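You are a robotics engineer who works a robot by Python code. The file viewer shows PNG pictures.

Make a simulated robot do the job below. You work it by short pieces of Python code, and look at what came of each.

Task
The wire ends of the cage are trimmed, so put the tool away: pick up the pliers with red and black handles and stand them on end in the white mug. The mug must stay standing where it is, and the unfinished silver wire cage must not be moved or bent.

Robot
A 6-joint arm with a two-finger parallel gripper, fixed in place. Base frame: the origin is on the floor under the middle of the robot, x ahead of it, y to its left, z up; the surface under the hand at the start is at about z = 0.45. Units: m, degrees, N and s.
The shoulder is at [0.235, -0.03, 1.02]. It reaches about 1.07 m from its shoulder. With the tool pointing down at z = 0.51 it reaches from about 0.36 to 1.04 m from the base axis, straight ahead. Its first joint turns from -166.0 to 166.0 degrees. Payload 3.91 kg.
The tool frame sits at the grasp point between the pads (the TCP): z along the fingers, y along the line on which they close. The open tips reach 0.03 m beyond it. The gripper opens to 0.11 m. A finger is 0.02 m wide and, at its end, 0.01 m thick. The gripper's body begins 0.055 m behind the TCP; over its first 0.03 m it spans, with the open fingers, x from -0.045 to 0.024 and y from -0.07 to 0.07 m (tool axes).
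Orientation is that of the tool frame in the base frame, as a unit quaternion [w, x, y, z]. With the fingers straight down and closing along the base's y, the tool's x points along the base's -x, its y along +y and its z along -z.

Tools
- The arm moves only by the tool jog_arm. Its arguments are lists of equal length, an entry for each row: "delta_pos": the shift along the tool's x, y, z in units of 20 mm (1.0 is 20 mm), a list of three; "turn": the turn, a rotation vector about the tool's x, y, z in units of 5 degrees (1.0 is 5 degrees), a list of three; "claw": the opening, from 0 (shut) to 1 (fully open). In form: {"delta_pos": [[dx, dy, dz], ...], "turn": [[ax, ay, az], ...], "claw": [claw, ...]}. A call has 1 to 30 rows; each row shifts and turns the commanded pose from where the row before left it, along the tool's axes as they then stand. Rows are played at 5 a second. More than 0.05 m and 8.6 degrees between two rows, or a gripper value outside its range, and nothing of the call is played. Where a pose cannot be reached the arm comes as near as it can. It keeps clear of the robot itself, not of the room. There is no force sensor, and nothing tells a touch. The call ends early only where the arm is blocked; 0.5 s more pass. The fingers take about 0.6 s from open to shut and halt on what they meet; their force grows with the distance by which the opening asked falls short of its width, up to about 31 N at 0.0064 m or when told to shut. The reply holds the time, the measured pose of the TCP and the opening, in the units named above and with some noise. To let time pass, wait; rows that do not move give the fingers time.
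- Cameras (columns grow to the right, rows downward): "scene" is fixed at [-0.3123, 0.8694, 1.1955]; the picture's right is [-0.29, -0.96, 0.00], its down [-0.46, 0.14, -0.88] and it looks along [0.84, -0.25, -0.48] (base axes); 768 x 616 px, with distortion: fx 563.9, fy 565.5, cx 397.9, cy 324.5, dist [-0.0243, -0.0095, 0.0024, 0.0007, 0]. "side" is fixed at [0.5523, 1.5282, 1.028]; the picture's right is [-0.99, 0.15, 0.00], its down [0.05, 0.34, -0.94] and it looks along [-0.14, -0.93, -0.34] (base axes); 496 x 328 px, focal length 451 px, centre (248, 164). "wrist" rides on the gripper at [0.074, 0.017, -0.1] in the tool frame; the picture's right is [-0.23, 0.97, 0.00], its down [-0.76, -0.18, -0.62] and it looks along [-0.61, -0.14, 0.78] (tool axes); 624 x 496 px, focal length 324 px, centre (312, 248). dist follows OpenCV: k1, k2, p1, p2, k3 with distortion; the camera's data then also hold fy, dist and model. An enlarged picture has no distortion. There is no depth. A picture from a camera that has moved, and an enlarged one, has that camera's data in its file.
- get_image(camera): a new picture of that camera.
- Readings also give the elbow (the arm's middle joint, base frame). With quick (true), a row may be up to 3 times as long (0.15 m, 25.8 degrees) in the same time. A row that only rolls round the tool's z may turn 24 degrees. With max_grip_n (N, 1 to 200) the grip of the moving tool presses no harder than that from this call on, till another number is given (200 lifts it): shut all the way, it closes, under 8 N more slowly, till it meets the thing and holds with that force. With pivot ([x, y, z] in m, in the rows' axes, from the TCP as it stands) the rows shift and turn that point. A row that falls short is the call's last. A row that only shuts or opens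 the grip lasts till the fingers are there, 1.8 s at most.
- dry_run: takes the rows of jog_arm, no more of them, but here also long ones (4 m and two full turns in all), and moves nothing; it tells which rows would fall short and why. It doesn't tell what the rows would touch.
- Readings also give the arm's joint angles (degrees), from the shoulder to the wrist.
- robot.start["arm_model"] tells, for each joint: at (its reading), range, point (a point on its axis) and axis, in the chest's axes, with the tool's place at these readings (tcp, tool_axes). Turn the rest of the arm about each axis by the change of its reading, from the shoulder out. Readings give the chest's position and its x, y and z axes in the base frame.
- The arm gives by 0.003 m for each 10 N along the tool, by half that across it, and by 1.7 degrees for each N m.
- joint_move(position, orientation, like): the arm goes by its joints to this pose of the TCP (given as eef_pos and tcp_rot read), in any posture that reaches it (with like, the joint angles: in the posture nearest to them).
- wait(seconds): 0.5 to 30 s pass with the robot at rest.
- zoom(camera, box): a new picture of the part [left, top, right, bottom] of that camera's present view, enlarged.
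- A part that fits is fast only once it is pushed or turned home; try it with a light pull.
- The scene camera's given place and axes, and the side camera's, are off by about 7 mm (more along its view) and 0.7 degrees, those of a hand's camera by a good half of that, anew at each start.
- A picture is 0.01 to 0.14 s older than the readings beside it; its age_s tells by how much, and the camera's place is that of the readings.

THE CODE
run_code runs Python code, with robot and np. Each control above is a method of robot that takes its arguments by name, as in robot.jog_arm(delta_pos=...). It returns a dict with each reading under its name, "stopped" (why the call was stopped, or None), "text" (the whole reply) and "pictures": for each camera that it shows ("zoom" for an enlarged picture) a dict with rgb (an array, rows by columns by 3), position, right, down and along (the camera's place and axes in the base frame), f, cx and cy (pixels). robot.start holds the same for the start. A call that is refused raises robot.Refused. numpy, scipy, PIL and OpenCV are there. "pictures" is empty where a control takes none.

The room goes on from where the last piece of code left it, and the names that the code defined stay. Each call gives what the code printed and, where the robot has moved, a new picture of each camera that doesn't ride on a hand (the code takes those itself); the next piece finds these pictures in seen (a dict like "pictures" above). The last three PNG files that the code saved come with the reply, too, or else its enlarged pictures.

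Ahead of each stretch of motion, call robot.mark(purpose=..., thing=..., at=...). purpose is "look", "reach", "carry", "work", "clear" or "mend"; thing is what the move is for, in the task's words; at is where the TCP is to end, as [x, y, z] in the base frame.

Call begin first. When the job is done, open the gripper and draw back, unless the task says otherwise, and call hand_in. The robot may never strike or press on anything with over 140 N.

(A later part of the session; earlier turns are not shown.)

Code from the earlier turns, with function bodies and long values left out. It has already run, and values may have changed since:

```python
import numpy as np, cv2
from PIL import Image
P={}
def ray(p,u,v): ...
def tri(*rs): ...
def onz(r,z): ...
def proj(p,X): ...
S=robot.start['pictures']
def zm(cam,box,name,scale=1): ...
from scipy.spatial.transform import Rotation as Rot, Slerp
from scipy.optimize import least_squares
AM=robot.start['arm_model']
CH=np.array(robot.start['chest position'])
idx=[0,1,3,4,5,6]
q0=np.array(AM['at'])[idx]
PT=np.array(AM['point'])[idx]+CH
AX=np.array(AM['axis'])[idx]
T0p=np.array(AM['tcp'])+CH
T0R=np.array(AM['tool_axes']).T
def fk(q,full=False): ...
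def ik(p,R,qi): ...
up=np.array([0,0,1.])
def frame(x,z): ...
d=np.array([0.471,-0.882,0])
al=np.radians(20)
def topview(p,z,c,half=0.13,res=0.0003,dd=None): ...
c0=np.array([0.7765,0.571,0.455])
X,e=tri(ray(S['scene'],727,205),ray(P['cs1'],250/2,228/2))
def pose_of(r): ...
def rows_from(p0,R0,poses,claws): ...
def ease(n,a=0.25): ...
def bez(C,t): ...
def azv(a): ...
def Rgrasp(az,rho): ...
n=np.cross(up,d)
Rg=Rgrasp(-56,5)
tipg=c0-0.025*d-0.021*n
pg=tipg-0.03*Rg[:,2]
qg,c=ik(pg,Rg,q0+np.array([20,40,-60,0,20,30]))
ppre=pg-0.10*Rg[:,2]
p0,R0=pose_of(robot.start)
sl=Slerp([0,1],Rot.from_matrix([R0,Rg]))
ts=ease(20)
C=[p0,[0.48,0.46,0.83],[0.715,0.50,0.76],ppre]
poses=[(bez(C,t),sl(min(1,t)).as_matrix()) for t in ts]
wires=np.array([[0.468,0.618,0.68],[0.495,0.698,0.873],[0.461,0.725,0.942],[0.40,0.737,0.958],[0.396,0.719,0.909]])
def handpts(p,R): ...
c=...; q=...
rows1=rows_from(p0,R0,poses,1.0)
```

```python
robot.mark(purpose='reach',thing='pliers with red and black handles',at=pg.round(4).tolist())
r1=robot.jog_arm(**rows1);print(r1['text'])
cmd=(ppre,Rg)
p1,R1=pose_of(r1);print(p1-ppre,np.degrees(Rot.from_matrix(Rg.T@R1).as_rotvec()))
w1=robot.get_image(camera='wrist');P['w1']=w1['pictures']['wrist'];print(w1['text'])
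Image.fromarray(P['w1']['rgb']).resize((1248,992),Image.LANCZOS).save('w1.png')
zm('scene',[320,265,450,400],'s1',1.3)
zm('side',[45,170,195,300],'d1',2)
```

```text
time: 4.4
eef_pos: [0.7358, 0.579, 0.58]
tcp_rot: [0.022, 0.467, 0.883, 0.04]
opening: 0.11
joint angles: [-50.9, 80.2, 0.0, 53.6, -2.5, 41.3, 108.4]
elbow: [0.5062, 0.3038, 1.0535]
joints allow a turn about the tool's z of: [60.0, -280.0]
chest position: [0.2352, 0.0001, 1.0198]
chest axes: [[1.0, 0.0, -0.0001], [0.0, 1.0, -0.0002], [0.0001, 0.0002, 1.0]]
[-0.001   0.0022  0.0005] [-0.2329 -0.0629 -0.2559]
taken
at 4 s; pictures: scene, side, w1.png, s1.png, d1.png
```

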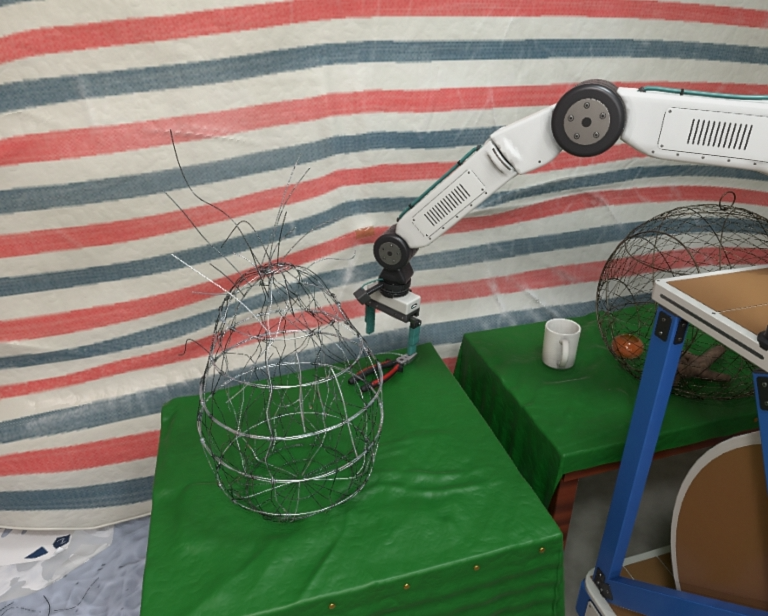

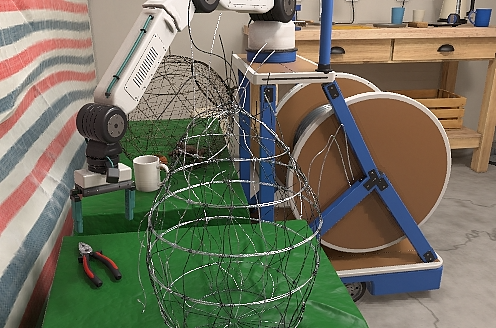

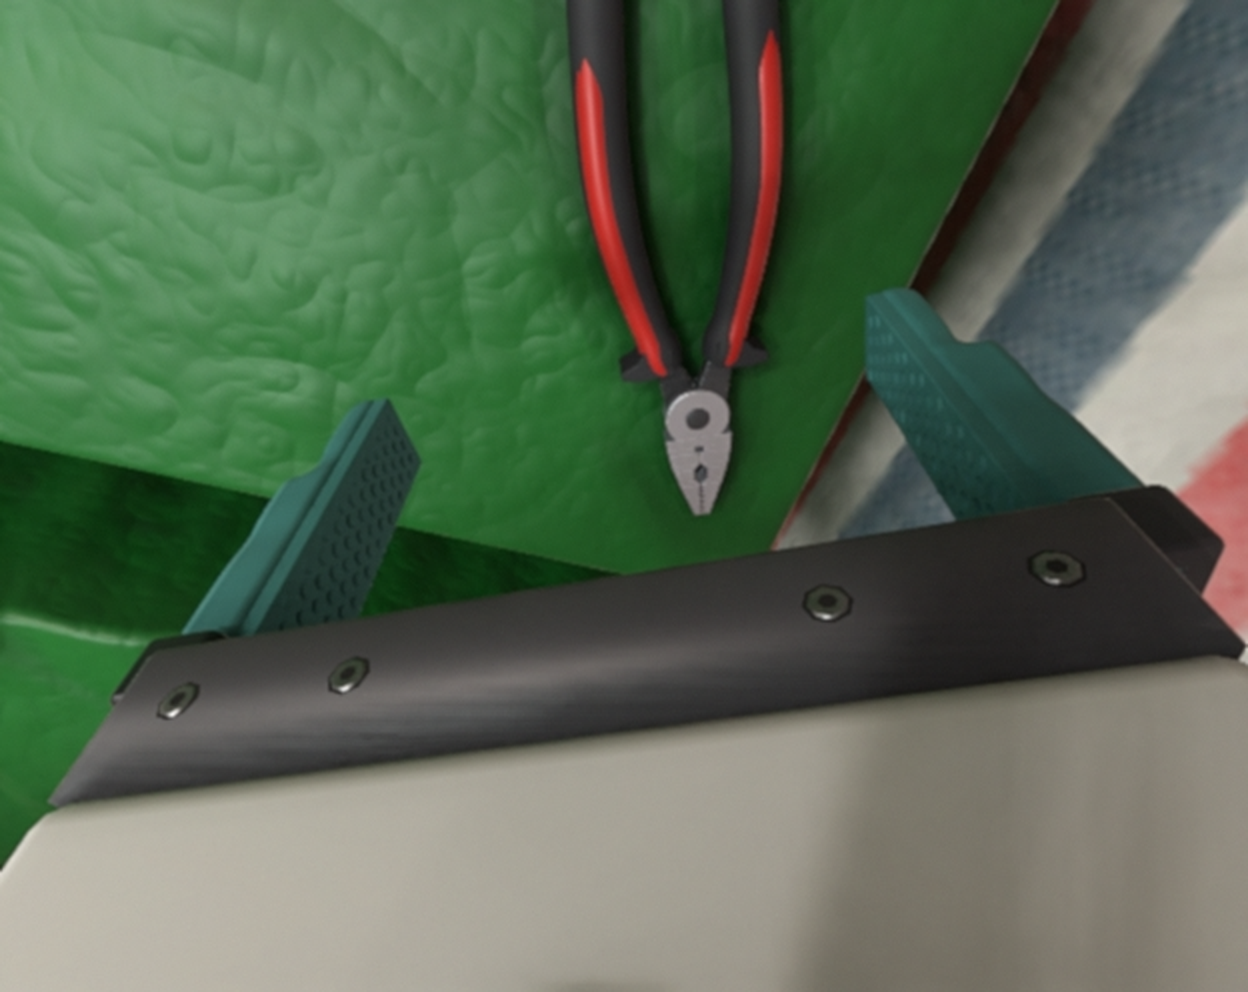

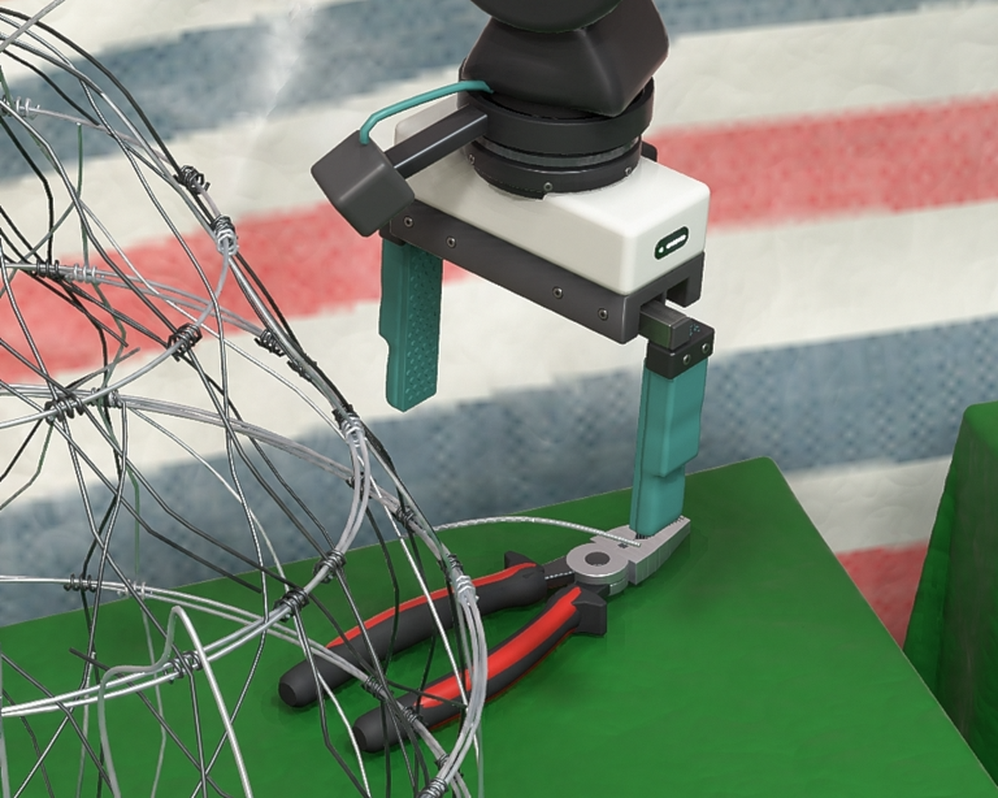

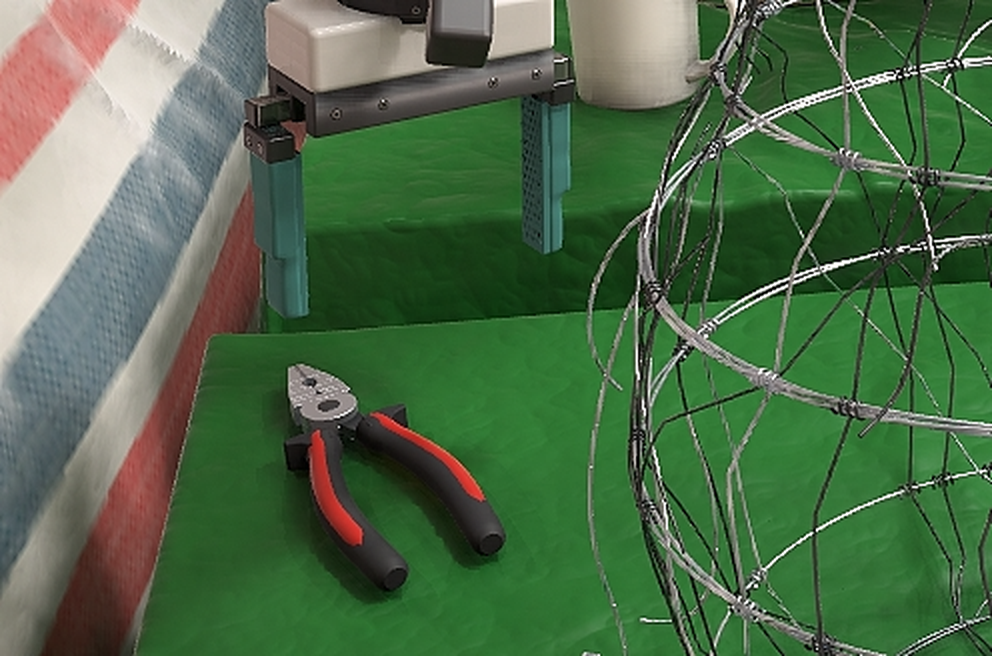

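```python
zm('wrist',[250,10,430,270],'wz',1.6)
zm('scene',[345,280,435,352],'s1b',1.3)
zm('side',[62,175,152,235],'d1b',2)
print(P['wz']['f'],P['wz']['cx'],P['wz']['cy'],P['wz']['position'],P['w1']['position'])
```

```text
619.0 258.6 454.0 [0.7011 0.6412 0.6816] [0.7011 0.6412 0.6816]
at 4 s; pictures: wz.png, s1b.png, d1b.png
```

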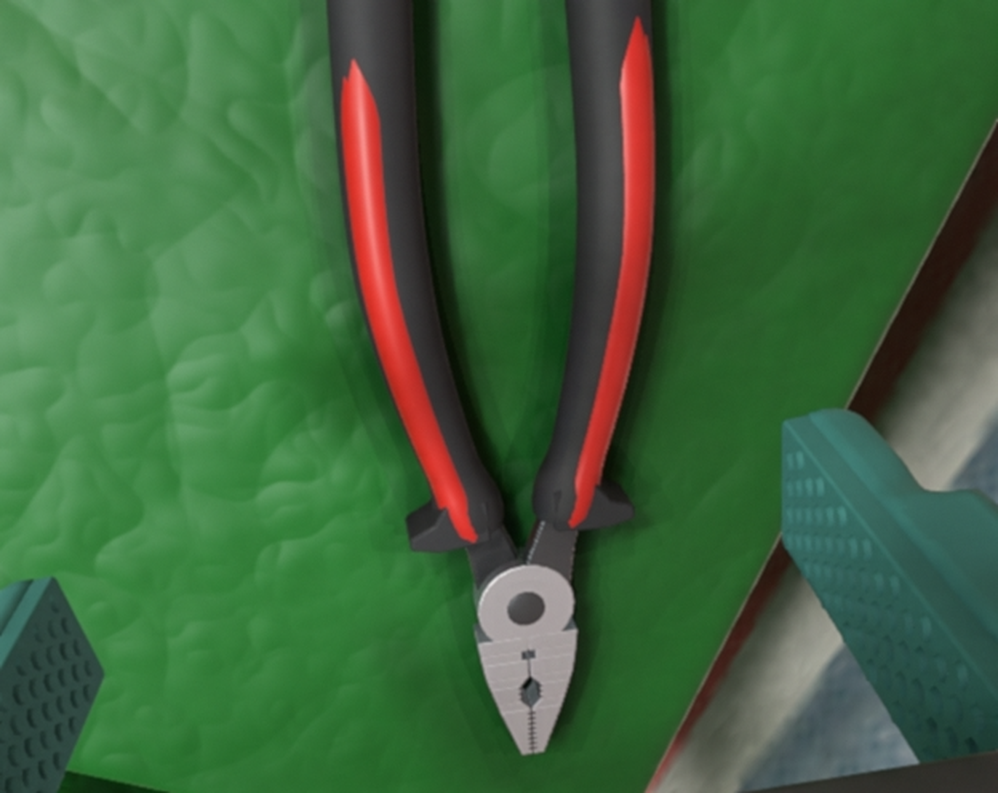

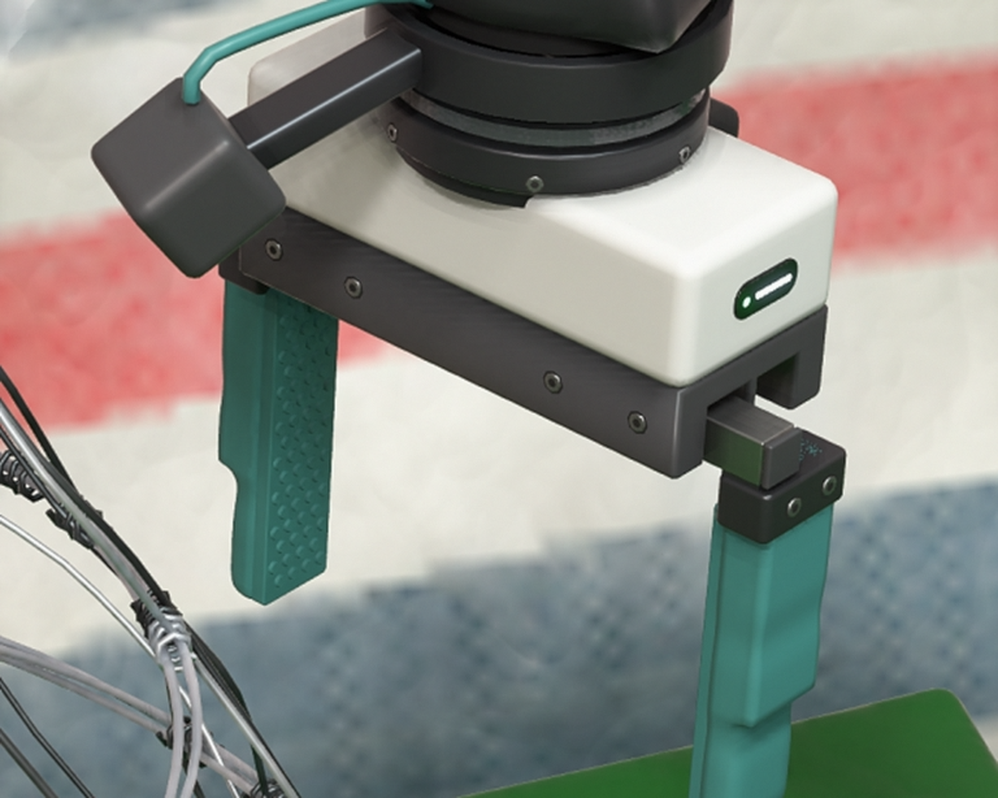

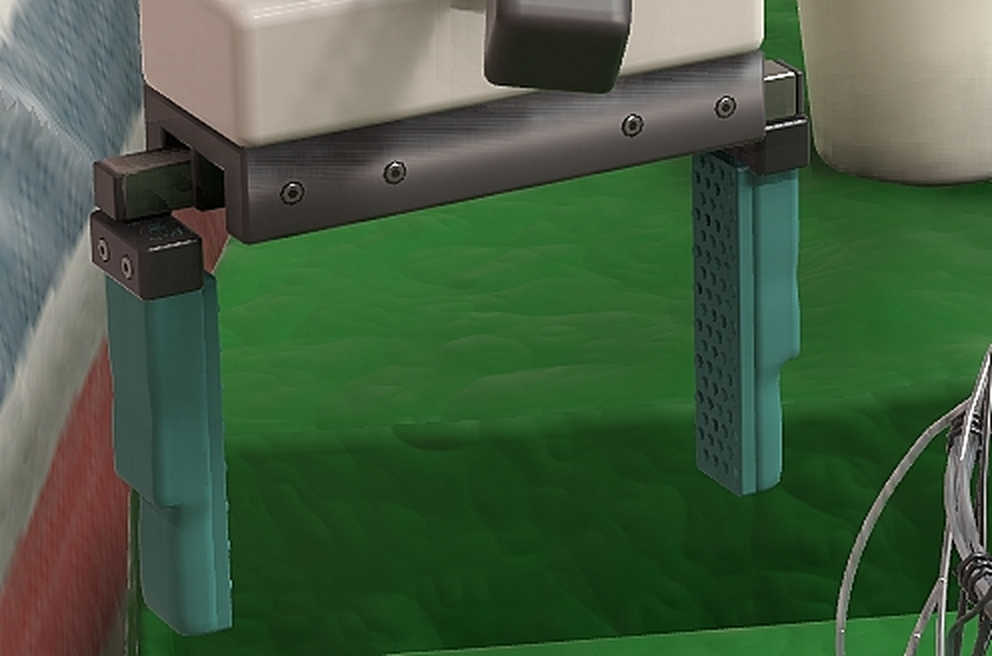

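```python
poseH={0:(np.array([0.3346,0.5448,0.8054]),R0),1:(p1,R1)}
CAM={'f1':'scene','s1':'scene','s1b':'scene','pl_scene':'scene','mug_scene':'scene','cs3':'scene','f2':'side','d1':'side','d1b':'side','pl_side':'side','mug_side':'side','cs1':'side','w1':'wrist','wz':'wrist'}
SC={'f1':1.3,'s1':1.3,'s1b':1.3,'pl_scene':1,'mug_scene':1,'f2':2,'d1':2,'d1b':2,'pl_side':1,'mug_side':2,'w1':2,'wz':1.6,'cs3':1.3,'cs1':2}
HP={'f1':0,'f2':0,'s1':1,'s1b':1,'d1':1,'d1b':1,'w1':1,'wz':1}
obs=[]
def add(im,**k):
    for n_,uv in k.items(): obs.append((im,n_,np.array(uv,float)))
add('f1',Spo=(320,276),Spi=(429,263),Smi=(688,228),Smo=(793,214),Fpp=(216,710),Fmp=(756,624),Fmm=(709,579))
add('f2',Fmm=(364,484),Fmp=(444,484))
add('s1b',Spo=(273,249),Spi=(353,287),Smi=(553,382),Smo=(637,422),Fpp=(265,605),Fpm=(326,571))
add('d1b',Spo=(292,192),Spi=(395,172),Smi=(632,125),Smo=(725,106),Fpp=(231,627),Fmp=(741,495),Fmm=(697,469))
add('w1',Smo=(177,701),Smi=(347,675),Spi=(827,603),Spo=(1056,568))
add('wz',Fmp=(52,577),Fmm=(104,673),Fpp=(783,421),Fpm=(783,543),piv=(526,608),tip=(532,753),rn=(353,59),rf=(638,16),rn2=(474,541),rf2=(572,527),hole=(530,691))
add('pl_scene',piv=(457,240),tip=(551,194),hole=(510,213),corner=(643,130),endA=(124,386),endB=(202,434))
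add('pl_side',piv=(194,103),tip=(167,72),rn=(321,181),rf=(219,217),hole=(180,85),corner=(98,47),endA=(248,244),endB=(326,216))
add('mug_scene',rim=(368,168));add('mug_side',rim=(438,177))
add('cs3',wb=(408,84));add('cs1',wb=(458,52))
world={'piv':[0.7992,0.5287,0.4594],'tip':[0.8241,0.4821,0.4563],'rn':[0.72,0.62,0.46],'rf':[0.765,0.645,0.46],'rn2':[0.775,0.54,0.46],'rf2':[0.8,0.555,0.46],'hole':[0.812,0.5,0.458],'corner':[0.878,0.425,0.446],'rim':[0.673,0.175,0.56],'endA':[0.7475,0.67,0.454],'endB':[0.71,0.65,0.454],'wb':[0.483,0.76,1.009]}
def corr(name,cp,p=None,hp=None):
    p=dict(P[name] if p is None else p);c=cp[CAM.get(name,name)]
    B=np.c_[p['right'],p['down'],p['along']];u_,s_,vt=np.linalg.svd(B);B=u_@vt
    p['position']=p['position']+B@c[:3]
    B=B@Rot.from_rotvec(c[3:]).as_matrix()
    p['right'],p['down'],p['along']=B.T
    return p
def solve():
    wn=[k for k in world if sum(o[1]==k for o in obs)>=2]
    def unpack(x):
        cp={'scene':x[0:6],'side':x[6:12],'wrist':x[12:18]};sx,y1,y2,sz,fw,fz,fy=x[18:25]
        tool={'Spo':(sx,y2,sz),'Spi':(sx,y1,sz),'Smi':(sx,-y1,sz),'Smo':(sx,-y2,sz),'Fpp':(fw,fy,fz),'Fpm':(-fw,fy,fz),'Fmp':(fw,-fy,fz),'Fmm':(-fw,-fy,fz)}
        W={k:x[25+3*i:28+3*i] for i,k in enumerate(wn)}
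        return cp,tool,W
    def res(x,show=False):
        cp,tool,W=unpack(x);out=[]
        for im,k,uv in obs:
            if k in tool: pp,RR=poseH[HP[im]];X=pp+RR@np.array(tool[k])
            elif k in W: X=W[k]
            else: continue
            p=corr(im,cp);e=(proj(p,X)-uv/SC[im])/p['f']*((X-p['position'])@p['along'])
            if show: print(im,k,(e*1000).round(1))
            out+=list(e/(0.0003 if CAM[im]=='wrist' and k in tool else 0.0006))
        for c,s in (('scene',1),('side',1),('wrist',0.55)):
            out+=list(cp[c][:3]/(np.array([0.004,0.004,0.007])*s))+list(cp[c][3:]/np.radians(0.45*s))
        out+=[(x[22]-0.01)/0.001,(x[23]-0.03)/0.0005,(x[24]-0.055)/0.0005]
        return np.array(out)
    x0=np.r_[np.zeros(18),0.02,0.03,0.05,-0.045,0.01,0.03,0.055,np.concatenate([world[k] for k in wn])]
    s=least_squares(res,x0,loss='soft_l1',x_scale=0.01)
    res(s.x,True);return unpack(s.x)
cp,tool,W=solve()
for k,v in cp.items(): print(k,v[:3]*1000,np.degrees(v[3:]))
print(tool)
for k,v in W.items(): print(k,v)
```

```text
f1 Spo [-0.   0.3]
f1 Spi [ 0. -0.]
f1 Smi [ 0.1 -0. ]
f1 Smo [-0. -0.]
f1 Fpp [0.1 0.2]
f1 Fmp [-0.2  0.1]
f1 Fmm [-0.1 -0.2]
f2 Fmm [1.1 0.1]
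f2 Fmp [-0.4 -0.6]
s1b Spo [0.2 0.1]
s1b Spi [0.1 0.1]
s1b Smi [-0.1  0.1]
s1b Smo [-0.   0.1]
s1b Fpp [-0.2  0.1]
s1b Fpm [ 0.  -0.3]
d1b Spo [ 0. -0.]
d1b Spi [-0.1 -0. ]
d1b Smi [ 0.1 -0. ]
d1b Smo [0.1 0.1]
d1b Fpp [-0.1  0. ]
d1b Fmp [0.  0.3]
d1b Fmm [-0.2 -0.6]
w1 Smo [-0. -0.]
w1 Smi [-0.  0.]
w1 Spi [-0.  0.]
w1 Spo [-0.   0.1]
wz Fmp [ 0.2 -0.1]
wz Fmm [0.  0.3]
wz Fpp [0. 0.]
wz Fpm [-0.  -0.2]
wz piv [-0. -0.]
wz tip [ 0.2 -0.3]
wz rn [-0.6 -0.1]
wz rf [0.3 0.1]
wz hole [-0.2  0.2]
pl_scene piv [ 0.1 -0.2]
pl_scene tip [0.2 0.3]
pl_scene hole [-0.3  0.3]
pl_scene corner [ 0.  -0.3]
pl_scene endA [ 0.  -0.1]
pl_scene endB [ 0. -0.]
pl_side piv [0.1 0.2]
pl_side tip [-0.1 -0.4]
pl_side rn [-0.6  0. ]
pl_side rf [0.3 0.1]
pl_side hole [-0.3 -0.2]
pl_side corner [0.1 0.2]
pl_side endA [0.  0.1]
pl_side endB [0. 0.]
mug_scene rim [ 0.  -0.2]
mug_side rim [0.1 0.1]
cs3 wb [-0.  -0.3]
cs1 wb [0.1 0.2]
scene [-1.0325  8.8312 -6.2915] [ 0.2805 -0.2531  0.2275]
side [ 0.7917  0.8183 -4.5836] [0.1185 0.0755 0.1964]
wrist [ 0.4426  1.6616 -6.5631] [ 0.1621  0.1782 -0.1159]
{'Spo': (np.float64(0.023227304585974447), np.float64(0.04599427574511774), np.float64(-0.06426983365782055)), 'Spi': (np.float64(0.023227304585974447), np.float64(0.025252515157617273), np.float64(-0.06426983365782055)), 'Smi': (np.float64(0.023227304585974447), np.float64(-0.025252515157617273), np.float64(-0.06426983365782055)), 'Smo': (np.float64(0.023227304585974447), np.float64(-0.04599427574511774), np.float64(-0.06426983365782055)), 'Fpp': (np.float64(0.009732436905358825), np.float64(0.05597212805609856), np.float64(0.030028717217321758)), 'Fpm': (np.float64(-0.009732436905358825), np.float64(0.05597212805609856), np.float64(0.030028717217321758)), 'Fmp': (np.float64(0.009732436905358825), np.float64(-0.05597212805609856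), np.float64(0.030028717217321758)), 'Fmm': (np.float64(-0.009732436905358825), np.float64(-0.05597212805609856), np.float64(0.030028717217321758))}
piv [0.7957 0.5368 0.4633]
tip [0.8201 0.491  0.4609]
rn [0.7124 0.6346 0.465 ]
rf [0.761  0.6602 0.4643]
hole [0.8086 0.5119 0.4626]
corner [0.8742 0.4339 0.4505]
rim [0.6689 0.1836 0.5635]
endA [0.7446 0.6774 0.4576]
endB [0.7073 0.6575 0.4575]
wb [0.4809 0.7658 1.0091]
at 4 s; pictures: none, as the robot has not moved
```

```python
mid=(W['endA']+W['endB'])/2
d=W['tip']-mid;d[2]=0;L=np.linalg.norm(d);d/=L;n=np.cross(up,d)
print(L,d,np.degrees(np.arctan2(d[1],d[0])))
c0=W['tip']-0.1*d;c0[2]=0.4577
pw=corr('wz',cp)
im=topview(pw,0.4577,c0,res=0.00022)
Image.fromarray(im).save('top.png')
res=0.00022
g=im.astype(int);green=(g[...,1]>g[...,0]*1.35+3)&(g[...,1]>g[...,2]*1.35+3)
for s in np.arange(-0.07,0.031,0.005):
    col=green[40:-30,int((s+0.13)/res)].copy()
    col=cv2.medianBlur(col.astype(np.uint8)[:,None]*255,5)[:,0]>0
    e=np.nonzero(np.diff(col.astype(int)))[0]+40.5
    print(round(s*1000),((0.06-e*res)*1000).round(1))
for k in ('rn','rf','piv','endA','endB'): print(k,(W[k]-c0)@d,(W[k]-c0)@n)
```

```text
0.1999242415863496 [ 0.4708 -0.8823  0.    ] -61.9161059753808
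-70 [ 32.4  15.7 -14.9 -31.9]
-65 [ 33.   15.9 -15.4 -32.3]
-60 [ 33.5  16.3 -15.4 -32.7]
-55 [ 33.7  16.5 -15.8 -33. ]
-50 [ 33.9  16.5 -16.  -33. ]
-45 [ 33.9  16.5 -16.  -33. ]
-40 [ 33.7  16.3 -15.6 -33. ]
-35 [ 33.7  16.1 -15.4 -32.5]
-30 [ 33.7  15.7 -14.9 -31.9]
-25 [ 32.4  15.2 -14.5 -31.2]
-20 [ 31.7  14.6 -13.8 -30.3]
-15 [ 30.8  13.7 -12.9 -29.2]
-10 [ 30.   12.8 -12.1 -28.1]
-5 [ 28.4  11.7 -11.  -26.8]
0 [ 27.3  10.8  -9.4 -25.5]
5 [ 25.8   9.5  -8.5 -23.9]
10 [ 24.2   7.5  -7.  -22.4]
15 [ 23.2   4.9  -4.6 -21.5]
20 [ 26.2   4.   -3.3 -27.7]
25 [ 29.3   4.7  -3.  -28.1]
30 [ 28.9   2.5  -1.7 -25. ]
rn -0.07734953988800035 -0.02741198853927369
rf -0.07710502962914423 0.02750195186031004
piv 0.04819924467401523 4.936404528706885e-05
endA -0.09995923457088185 0.02113176456899407
endB -0.09988924860181717 -0.02113176456899425
at 4 s; pictures: top.png
```

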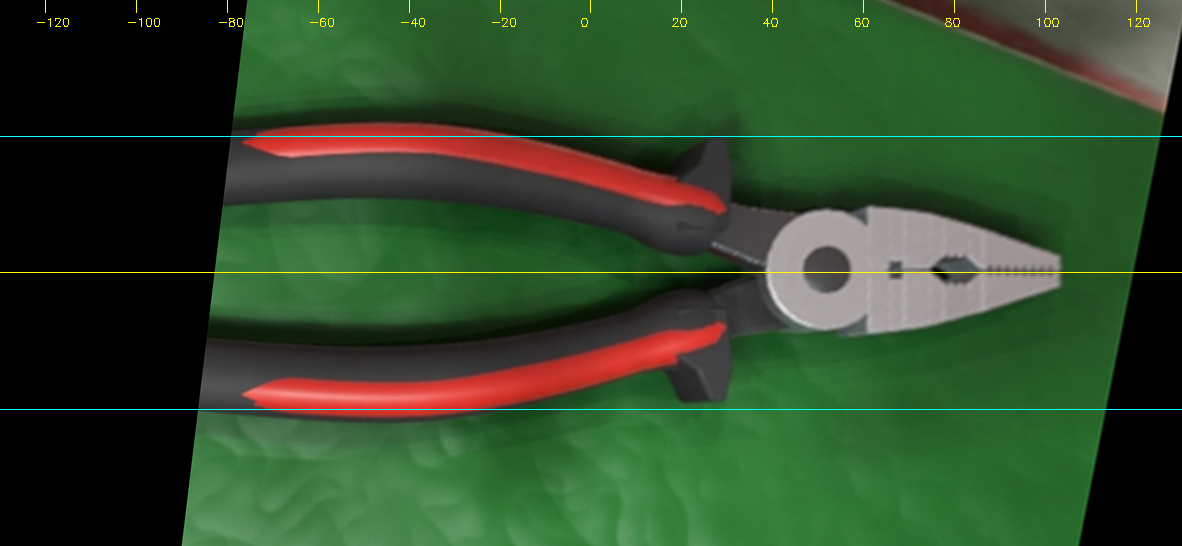

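```python
Rg=Rgrasp(-53,3)
tipg=c0-0.020*d-0.0222*n;tipg[2]=0.4524
tipg=tipg+Rg[:,2]*np.array([1,1,0])*0.005
pg=tipg-0.03*Rg[:,2]
qg,c=ik(pg,Rg,np.array([-51,97,33,-2,45,108.]));print(pg,qg.round(),c,np.linalg.norm(fk(qg,True)[2][4]-PT[1]))
ts=ease(10,0.35)
sl=Slerp([0,1],Rot.from_matrix([R1,Rg]))
C=[p1,pg-0.065*Rg[:,2],pg-0.033*Rg[:,2],pg]
poses=[(bez(C,t),sl(min(1,t*1.4)).as_matrix()) for t in ts]
rows2=rows_from(p1,R1,poses,[0.7,0.45]+[0.28]*8)
t=robot.dry_run(**rows2)['text'];print(t)
if 'every row is in reach' in t:
    robot.mark(purpose='reach',thing='pliers with red and black handles',at=pg.round(4).tolist())
    r2=robot.jog_arm(**rows2);print(r2['text'])
    p2,R2=pose_of(r2);print(p2-pg,np.degrees(Rot.from_matrix(Rg.T@R2).as_rotvec()))
    zm('wrist',[180,40,460,300],'w2',1.6)
    zm('scene',[335,335,425,407],'s2',1.3)
    zm('side',[62,232,152,292],'d2',2)
```

```text
[0.743  0.5857 0.4824] [-51.  99.  27.  -1.  51. 104.] 2.7145121311691652e-15 0.855180131567898
rows 10 max step 0.0131 max turn 0.66
every row is in reach
time: 6.7
eef_pos: [0.7434, 0.5848, 0.4805]
tcp_rot: [0.01, 0.447, 0.894, 0.024]
opening: 0.0308
joint angles: [-50.5, 99.2, 0.0, 27.6, -0.7, 50.4, 103.9]
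elbow: [0.5014, 0.2908, 0.9115]
joints allow a turn about the tool's z of: [60.0, -270.0]
chest position: [0.2352, -0.0, 1.0198]
chest axes: [[1.0, 0.0, -0.0001], [0.0, 1.0, -0.0001], [0.0001, 0.0001, 1.0]]
[ 0.0004 -0.0009 -0.0019] [0.0267 0.1982 0.1353]
at 7 s; pictures: scene, side, w2.png, s2.png, d2.png
```

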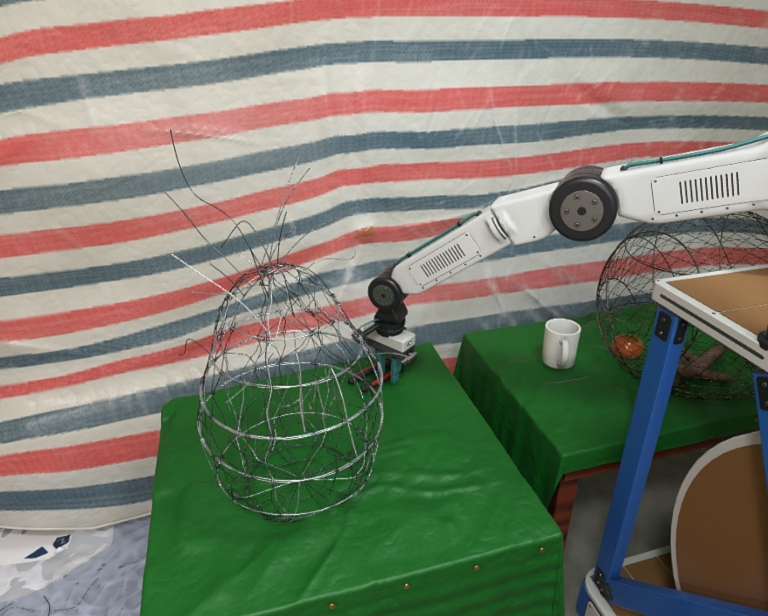

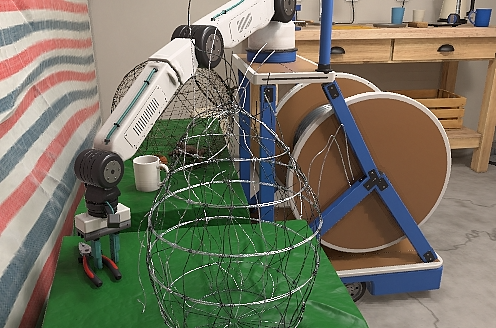

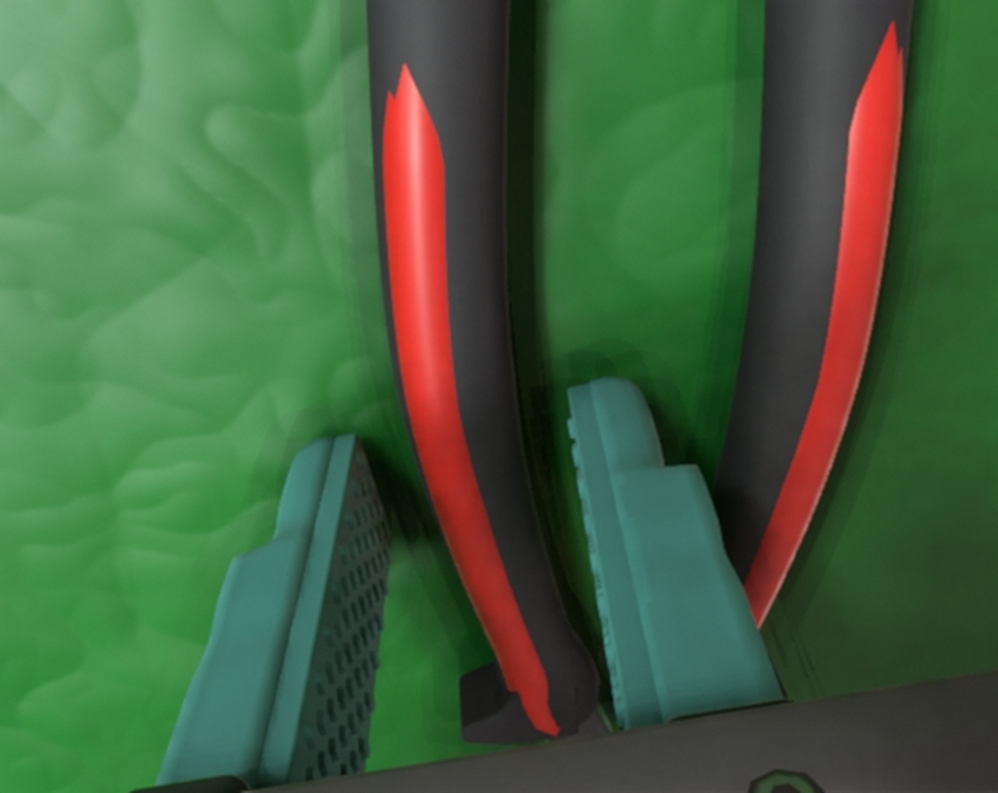

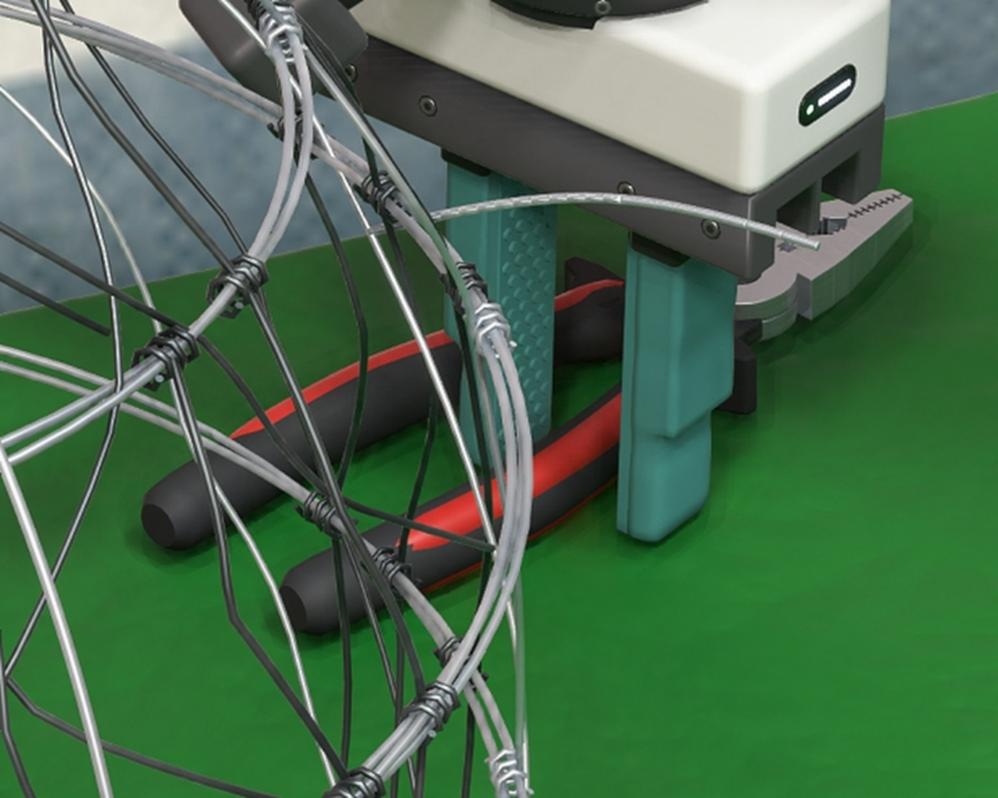

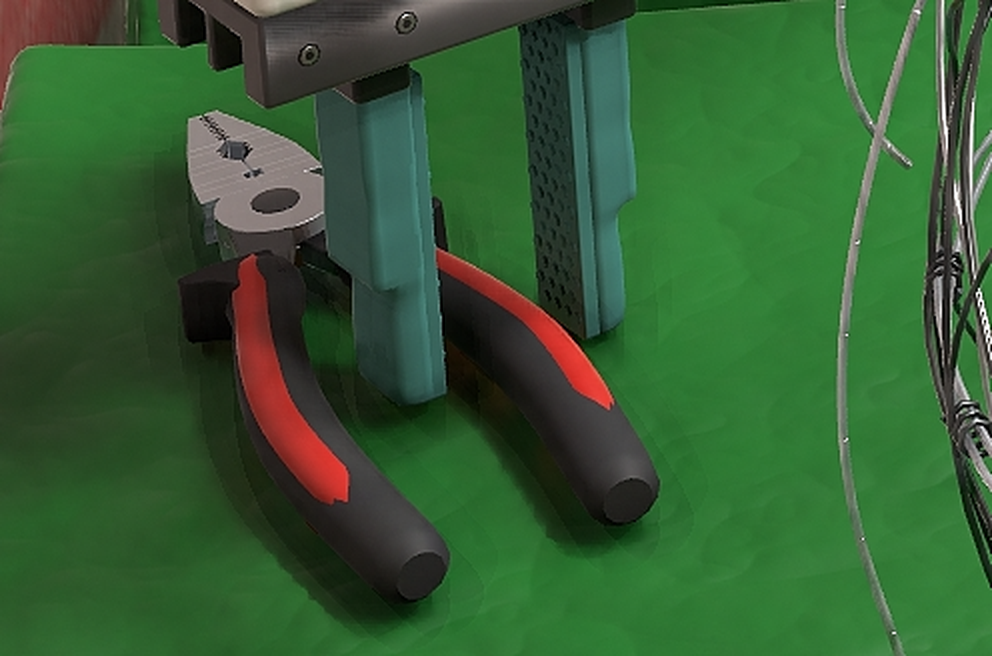

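```python
ms=corr('mug_scene',cp);md=corr('mug_side',cp)
th=np.linspace(0,2*np.pi,1440)
def circ(cx,cy,z,r): return np.c_[cx+r*np.cos(th),cy+r*np.sin(th),np.full_like(th,z)]
inner_s=[(246,155),(491,185),(340,112),(400,224),(300,207),(450,132),(270,127),(460,216)]
inner_d=[(297,192),(580,166),(440,132),(430,221),(350,149),(520,136),(340,215),(530,203)]
outer_s=[(232,157),(505,186),(340,105)];outer_d=[(281,194),(596,166),(440,124)]
base_s=[(206,412),(250,463),(300,484),(350,490),(410,484),(452,450)];base_d=[(322,530),(370,551),(440,557),(520,550),(580,530)]
def dist(p,sc,C,pts):
    uv=proj(p,C)*sc;return [np.linalg.norm(uv-np.array(a),axis=1).min()/sc/p['f']*1400 for a in pts]
def f(x):
    cx,cy,z,ri,ro,zb=x
    return np.r_[dist(ms,1,circ(cx,cy,z,ri),inner_s),dist(md,2,circ(cx,cy,z,ri),inner_d),dist(ms,1,circ(cx,cy,z-0.001,ro),outer_s),dist(md,2,circ(cx,cy,z-0.001,ro),outer_d),dist(ms,1,circ(cx,cy,zb,ro-0.001),base_s),dist(md,2,circ(cx,cy,zb,ro-0.001),base_d)]
s=least_squares(f,[0.6689,0.1836,0.5635,0.037,0.041,0.47],x_scale=0.001,diff_step=1e-4);print(s.x,np.abs(s.fun).max());MUG=s.x
# dark cage sphere
ps=corr('scene',cp,P['t2']);pd=corr('cs1',cp)
sil=[(ps,1.3,a) for a in [(310,420),(330,320),(400,222),(500,150),(620,115),(760,122),(880,170),(350,575),(430,660)]]+[(pd,2,a) for a in [(8,480),(35,365),(100,280),(180,238),(250,227),(340,245),(420,290),(490,375),(20,570),(65,640)]]
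def g(x):
    out=[]
    for p,sc,a in sil:
        o,dd=ray(p,a[0]/sc,a[1]/sc);out.append(np.linalg.norm(np.cross(x[:3]-o,dd))-x[3])
    return out
s=least_squares(g,[0.587,-0.12,0.635,0.225]);print(s.x,np.abs(s.fun).max());DC=s.x
print('gap mug axis to dark cage',np.linalg.norm(MUG[:2]-DC[:2])-DC[3])
P['w2c']=P['w2'];CAM['w2']='wrist'
print(tri(ray(corr('w2',cp),405/1.6,64/1.6),ray(corr('wz',cp),353/1.6,59/1.6)),tri(ray(corr('w2',cp),894/1.6,20/1.6),ray(corr('wz',cp),638/1.6,16/1.6)))
```

```text
[0.6687 0.1837 0.5642 0.0359 0.0398 0.4727] 1.5507775868855567
[ 0.5835 -0.1077  0.6221  0.2219] 0.003430852433773529
gap mug axis to dark cage 0.08167149979708474
(array([0.7133, 0.6347, 0.4638]), [0.0002, 0.0002]) (array([0.7594, 0.6599, 0.4689]), [0.0001, 0.0001])
at 7 s; pictures: none, as the robot has not moved
```

```python
Rp=np.c_[d,n,up];cP=c0.copy();cP[2]=0.458
tP=R2.T@(cP-p2);RP=R2.T@Rp   # pliers in tool frame
def final_pose(az,lean,tip,tP,RP):
    e=azv(az);l=np.radians(lean)
    dd=-up*np.cos(l)-e*np.sin(l);N=-e*np.cos(l)+up*np.sin(l)
    Rw=np.c_[dd,np.cross(N,dd),N];R=Rw@RP.T
    return tip-0.1*dd-R@tP,R
PL=np.array([(0.1,0,0),(0.05,0,0),(0.025,0.028,0),(0.025,-0.028,0),(-0.047,0.033,0),(-0.047,-0.033,0),(-0.1,0.028,0),(-0.1,-0.028,0)])
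def check(poses,q,tP,RP,verbose=False):
    qs=[];cl=[]
    for p,R in poses:
        q,c=ik(p,R,q);qs.append(q);pts=fk(q,True)[2]
        H=handpts(p,R);Q=p+(tP+PL@RP.T)@R.T;A=np.vstack([H,Q]);wr=pts[4]
        cl.append([max(A[:,0].max(),wr[0]+0.06),np.linalg.norm(A-DC[:3],axis=1).min()-DC[3],min(np.linalg.norm(A[:,None]-wires[None],axis=2).min(),np.linalg.norm(wr-wires,axis=1).min()-0.06),Q[:,2].min(),min(H[:,2].min(),wr[2]-0.06),c])
        if verbose: print(p,q.round(),np.round(cl[-1],3),Q[0])
    qs=np.array(qs);cl=np.array(cl)
    print(' qend',qs[-1].round(),'min',qs.min(0).round(),'max',qs.max(0).round(),'maxstep',np.abs(np.diff(qs,axis=0)).max().round(1),'travel',np.abs(np.diff(qs,axis=0)).sum(0).round())
    print(' xmax',cl[:,0].max().round(3),'dark',cl[:,1].min().round(3),'wires',cl[:,2].min().round(3),'hand z',cl[:,4].min().round(3),'ikerr',cl[:,5].max().round(6))
    return qs
q2=np.array(r2['joint angles'])[idx]
plift=p2+np.array([-0.015,-0.03,0.09])
for az in (-120,-105,-90,-60):
    pf,Rf=final_pose(az,9,np.r_[MUG[:2]-0.005*azv(az)[:2],0.481],tP,RP)
    ph=pf+np.array([0,0,0.105])
    Rd=Rot.from_matrix(Rf@R2.T).as_rotvec()
    if Rd[2]<0: Rd=Rd-2*np.pi*Rd/np.linalg.norm(Rd)
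    print(az,pf,np.degrees(np.linalg.norm(Rd)))
    C=[plift,plift+np.array([-0.03,-0.06,0.10]),ph+np.array([0,0.08,0.06]),ph]
    poses=[(bez(C,t),Rot.from_rotvec(Rd*t).as_matrix()@R2) for t in ease(28,0.2)]+[(pf,Rf)]
    check(poses,q2,tP,RP)
```

```text
-120 [0.6934 0.1794 0.6019] 136.67495436550317
 qend [-34.  90.  60. -25. 110. -22.] min [-50.  71.  58. -25.  41. -22.] max [-33.  90.  73.  15. 110. 102.] maxstep 13.7 travel [ 17.  26.  28.  56.  70. 124.]
 xmax 0.906 dark 0.053 wires 0.197 hand z 0.539 ikerr 0.0
-105 [0.6937 0.186  0.6019] 147.5741636643164
 qend [-38.  88.  66. -35. 104. -24.] min [-50.  73.  58. -35.  41. -25.] max [-37.  88.  78.  12. 107. 102.] maxstep 13.4 travel [ 13.  21.  33.  59.  70. 128.]
 xmax 0.889 dark 0.062 wires 0.196 hand z 0.539 ikerr 0.0
-90 [0.6922 0.1923 0.6019] 158.73615463729183
 qend [-42.  85.  73. -45.  97. -25.] min [-50.  72.  55. -45.  41. -26.] max [-41.  85.  84.   9. 105. 102.] maxstep 13.3 travel [ 10.  21.  44.  63.  72. 129.]
 xmax 0.872 dark 0.053 wires 0.196 hand z 0.539 ikerr 0.0
-60 [0.6848 0.2029 0.6019] 181.45698977513163
 qend [-49.  81.  89. -67.  86. -19.] min [-50.  67.  49. -67.  41. -21.] max [-46.  81. 100.   4. 102. 102.] maxstep 13.4 travel [  6.  26.  70.  74.  76. 126.]
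 xmax 0.841 dark 0.035 wires 0.196 hand z 0.539 ikerr 0.0
at 7 s; pictures: none, as the robot has not moved
```

```python
robot.mark(purpose='reach',thing='pliers with red and black handles',at=p2.round(4).tolist())
r3=robot.jog_arm(delta_pos=[[0,0,0]]*2,turn=[[0,0,0]]*2,claw=[0,0]);print(r3['text'])
p3,R3=pose_of(r3)
if 0.010<r3['opening']<0.020:
    plift=p3+np.array([-0.02,-0.025,0.08])
    C=[p3,p3+np.array([0,0,0.04]),plift]
    poses=[(bez(C,t),R3) for t in ease(7,0.4)]
    robot.mark(purpose='carry',thing='pliers with red and black handles',at=plift.round(4).tolist())
    r4=robot.jog_arm(**rows_from(p3,R3,poses,0.0));print(r4['text'])
    p4,R4=pose_of(r4);print(p4-plift)
    zm('wrist',[180,40,460,300],'w4',1.6)
    zm('scene',[335,300,445,388],'s4',1.3)
    zm('side',[62,190,172,263],'d4',2)
```

```text
time: 7.6
eef_pos: [0.7436, 0.5852, 0.4805]
tcp_rot: [0.01, 0.445, 0.895, 0.023]
opening: 0.0166
joint angles: [-50.6, 99.3, 0.0, 27.2, -0.8, 50.6, 103.9]
elbow: [0.5013, 0.2924, 0.9114]
joints allow a turn about the tool's z of: [60.0, -270.0]
chest position: [0.2352, 0.0001, 1.0198]
chest axes: [[1.0, 0.0, -0.0001], [0.0, 1.0, -0.0002], [0.0001, 0.0002, 1.0]]
rows 7 max step 0.018 max turn 0.0
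time: 9.4
eef_pos: [0.7245, 0.5593, 0.5616]
tcp_rot: [0.009, 0.445, 0.895, 0.022]
opening: 0.0165
joint angles: [-50.5, 80.3, 0.0, 56.4, -0.7, 40.6, 103.9]
elbow: [0.5094, 0.304, 1.0494]
joints allow a turn about the tool's z of: [60.0, -270.0]
chest position: [0.2353, 0.0001, 1.0198]
chest axes: [[1.0, 0.0, -0.0002], [0.0, 1.0, -0.0002], [0.0002, 0.0002, 1.0]]
[ 0.0009 -0.0009  0.0011]
at 9 s; pictures: scene, side, w4.png, s4.png, d4.png
```

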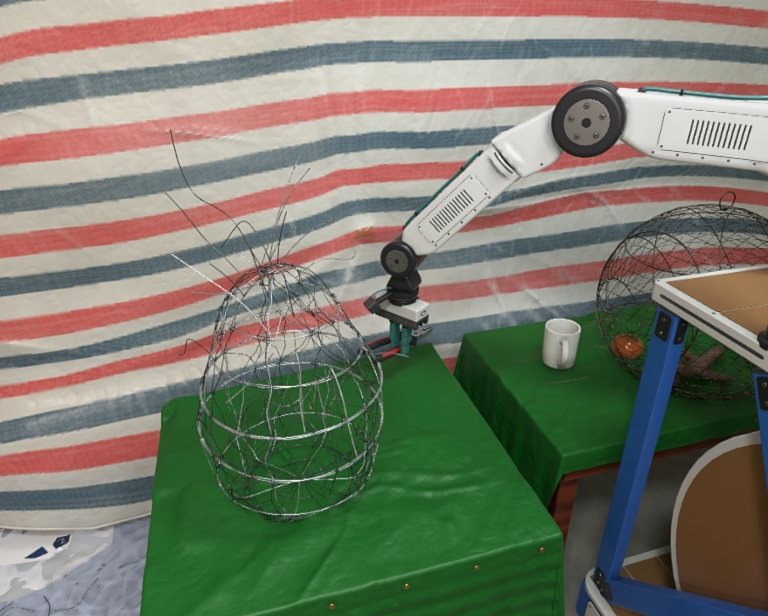

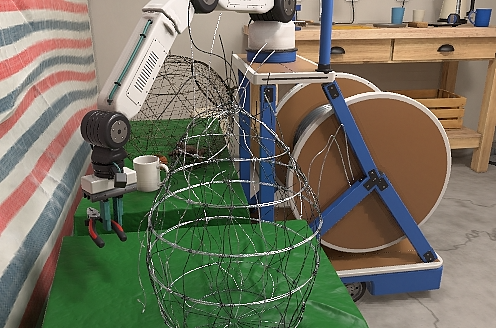

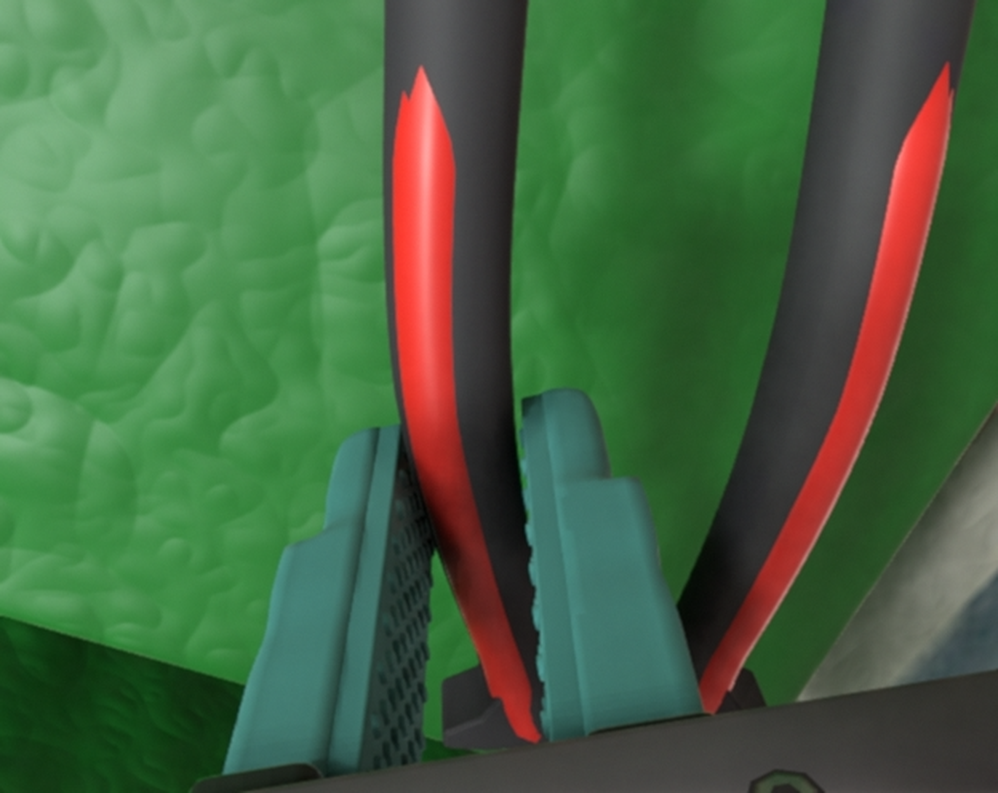

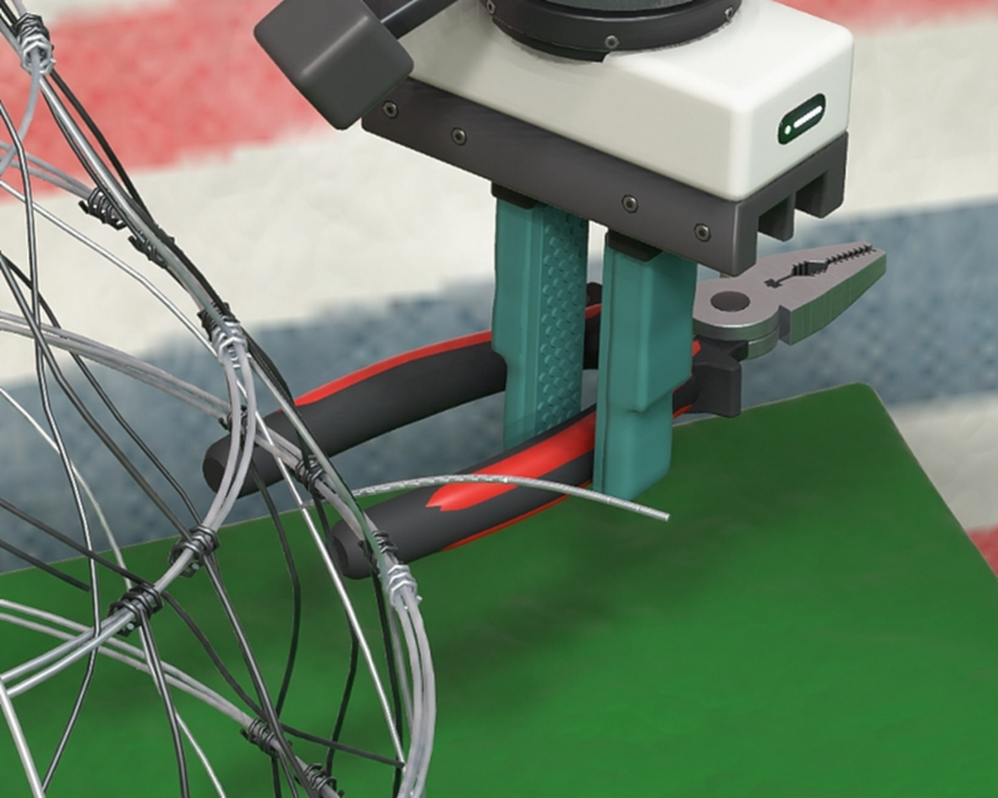

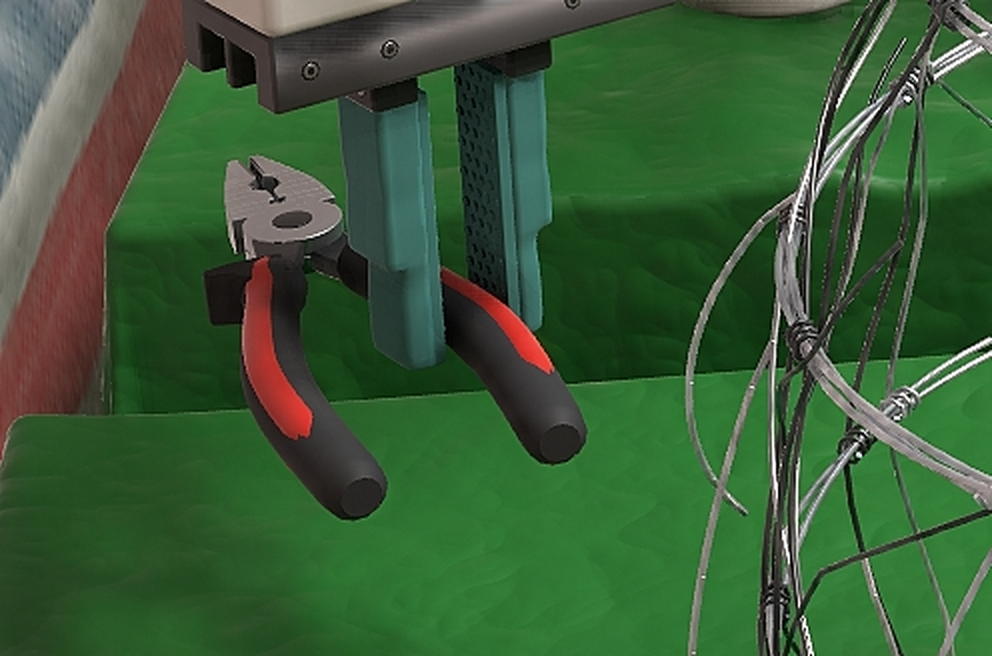

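```python
CAM.update(s4='scene',d4='side',w4='wrist');SC.update(s4=1.3,d4=2,w4=1.6)
def T(**k): return tri(*[ray(corr(im,cp),uv[0]/SC[im],uv[1]/SC[im]) for im,uv in k.items()])
M={'piv':T(s4=(729,300),d4=(291,219)),'endA':T(s4=(213,472),d4=(363,496)),'endB':T(s4=(340,555),d4=(561,442)),
'rn':T(s4=(425,505),d4=(552,374),w4=(421,66)),'rf':T(s4=(291,404),d4=(297,439),w4=(948,63)),'tipA':T(s4=(866,243),d4=(233,160)),'tipB':T(s4=(877,249),d4=(255,155))}
for k,(X,e) in M.items():
    print(k,X,e,'tool',R4.T@(X-p4), 'before',R2.T@(W[k]-p2) if k in W else '')
print('end sep',np.linalg.norm(M['endA'][0]-M['endB'][0]),np.linalg.norm(W['endA']-W['endB']))
import time
a=robot.zoom(camera='wrist',box=[180,40,460,300]);time.sleep(1.0);b=robot.zoom(camera='wrist',box=[180,40,460,300])
def redtips(rgb):
    g=rgb.astype(int);m=(g[...,0]>140)&(g[...,0]>g[...,1]*2)
    out=[]
    for sl_ in (slice(0,350),slice(350,624)):
        mm=m[60:160,sl_];yy,xx=np.nonzero(mm);out.append((round(xx.mean()+sl_.start,2),round(yy.mean()+60,2)) if len(xx) else None)
    return out
print(redtips(P['w2']['rgb']),redtips(P['w4']['rgb']),redtips(a['pictures']['zoom']['rgb']),redtips(b['pictures']['zoom']['rgb']),a.get('time'),b.get('time'))
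```

```text
piv [0.7739 0.5091 0.5438] [0.0, 0.0] tool [-0.0699  0.0082  0.018 ] before [-0.0699  0.0122  0.0176]
endA [0.7345 0.6551 0.5401] [0.0004, 0.0004] tool [0.0703 0.0647 0.0248] before [0.0733 0.0553 0.0261]
endB [0.6911 0.634  0.5387] [0.0001, 0.0001] tool [0.0797 0.0173 0.024 ] before [0.0797 0.0135 0.0241]
rn [0.6951 0.6114 0.5459] [0.0005, 0.0005, 0.0004] tool [0.0592 0.0073 0.0163] before [0.0584 0.0043 0.016 ]
rf [0.7509 0.6333 0.5453] [0.0026, 0.0016, 0.0024] tool [0.043  0.0649 0.0196] before [0.0497 0.0584 0.0194]
tipA [0.7972 0.4633 0.5412] [0.0001, 0.0001] tool [-0.1205 -0.001   0.0199] before 
tipB [0.7914 0.4623 0.542 ] [0.0001, 0.0001] tool [-0.1178 -0.0061  0.0189] before 
end sep 0.04830563346617693 0.04226373436168832
[(np.float64(257.57), np.float64(114.71)), (np.float64(543.67), np.float64(109.62))] [(np.float64(263.29), np.float64(114.86)), (np.float64(572.37), np.float64(112.52))] [(np.float64(263.46), np.float64(114.81)), (np.float64(572.36), np.float64(112.63))] [(np.float64(263.51), np.float64(114.76)), (np.float64(572.33), np.float64(112.69))] None None
at 9 s; pictures: 039_zoom.png, 040_zoom.png
```

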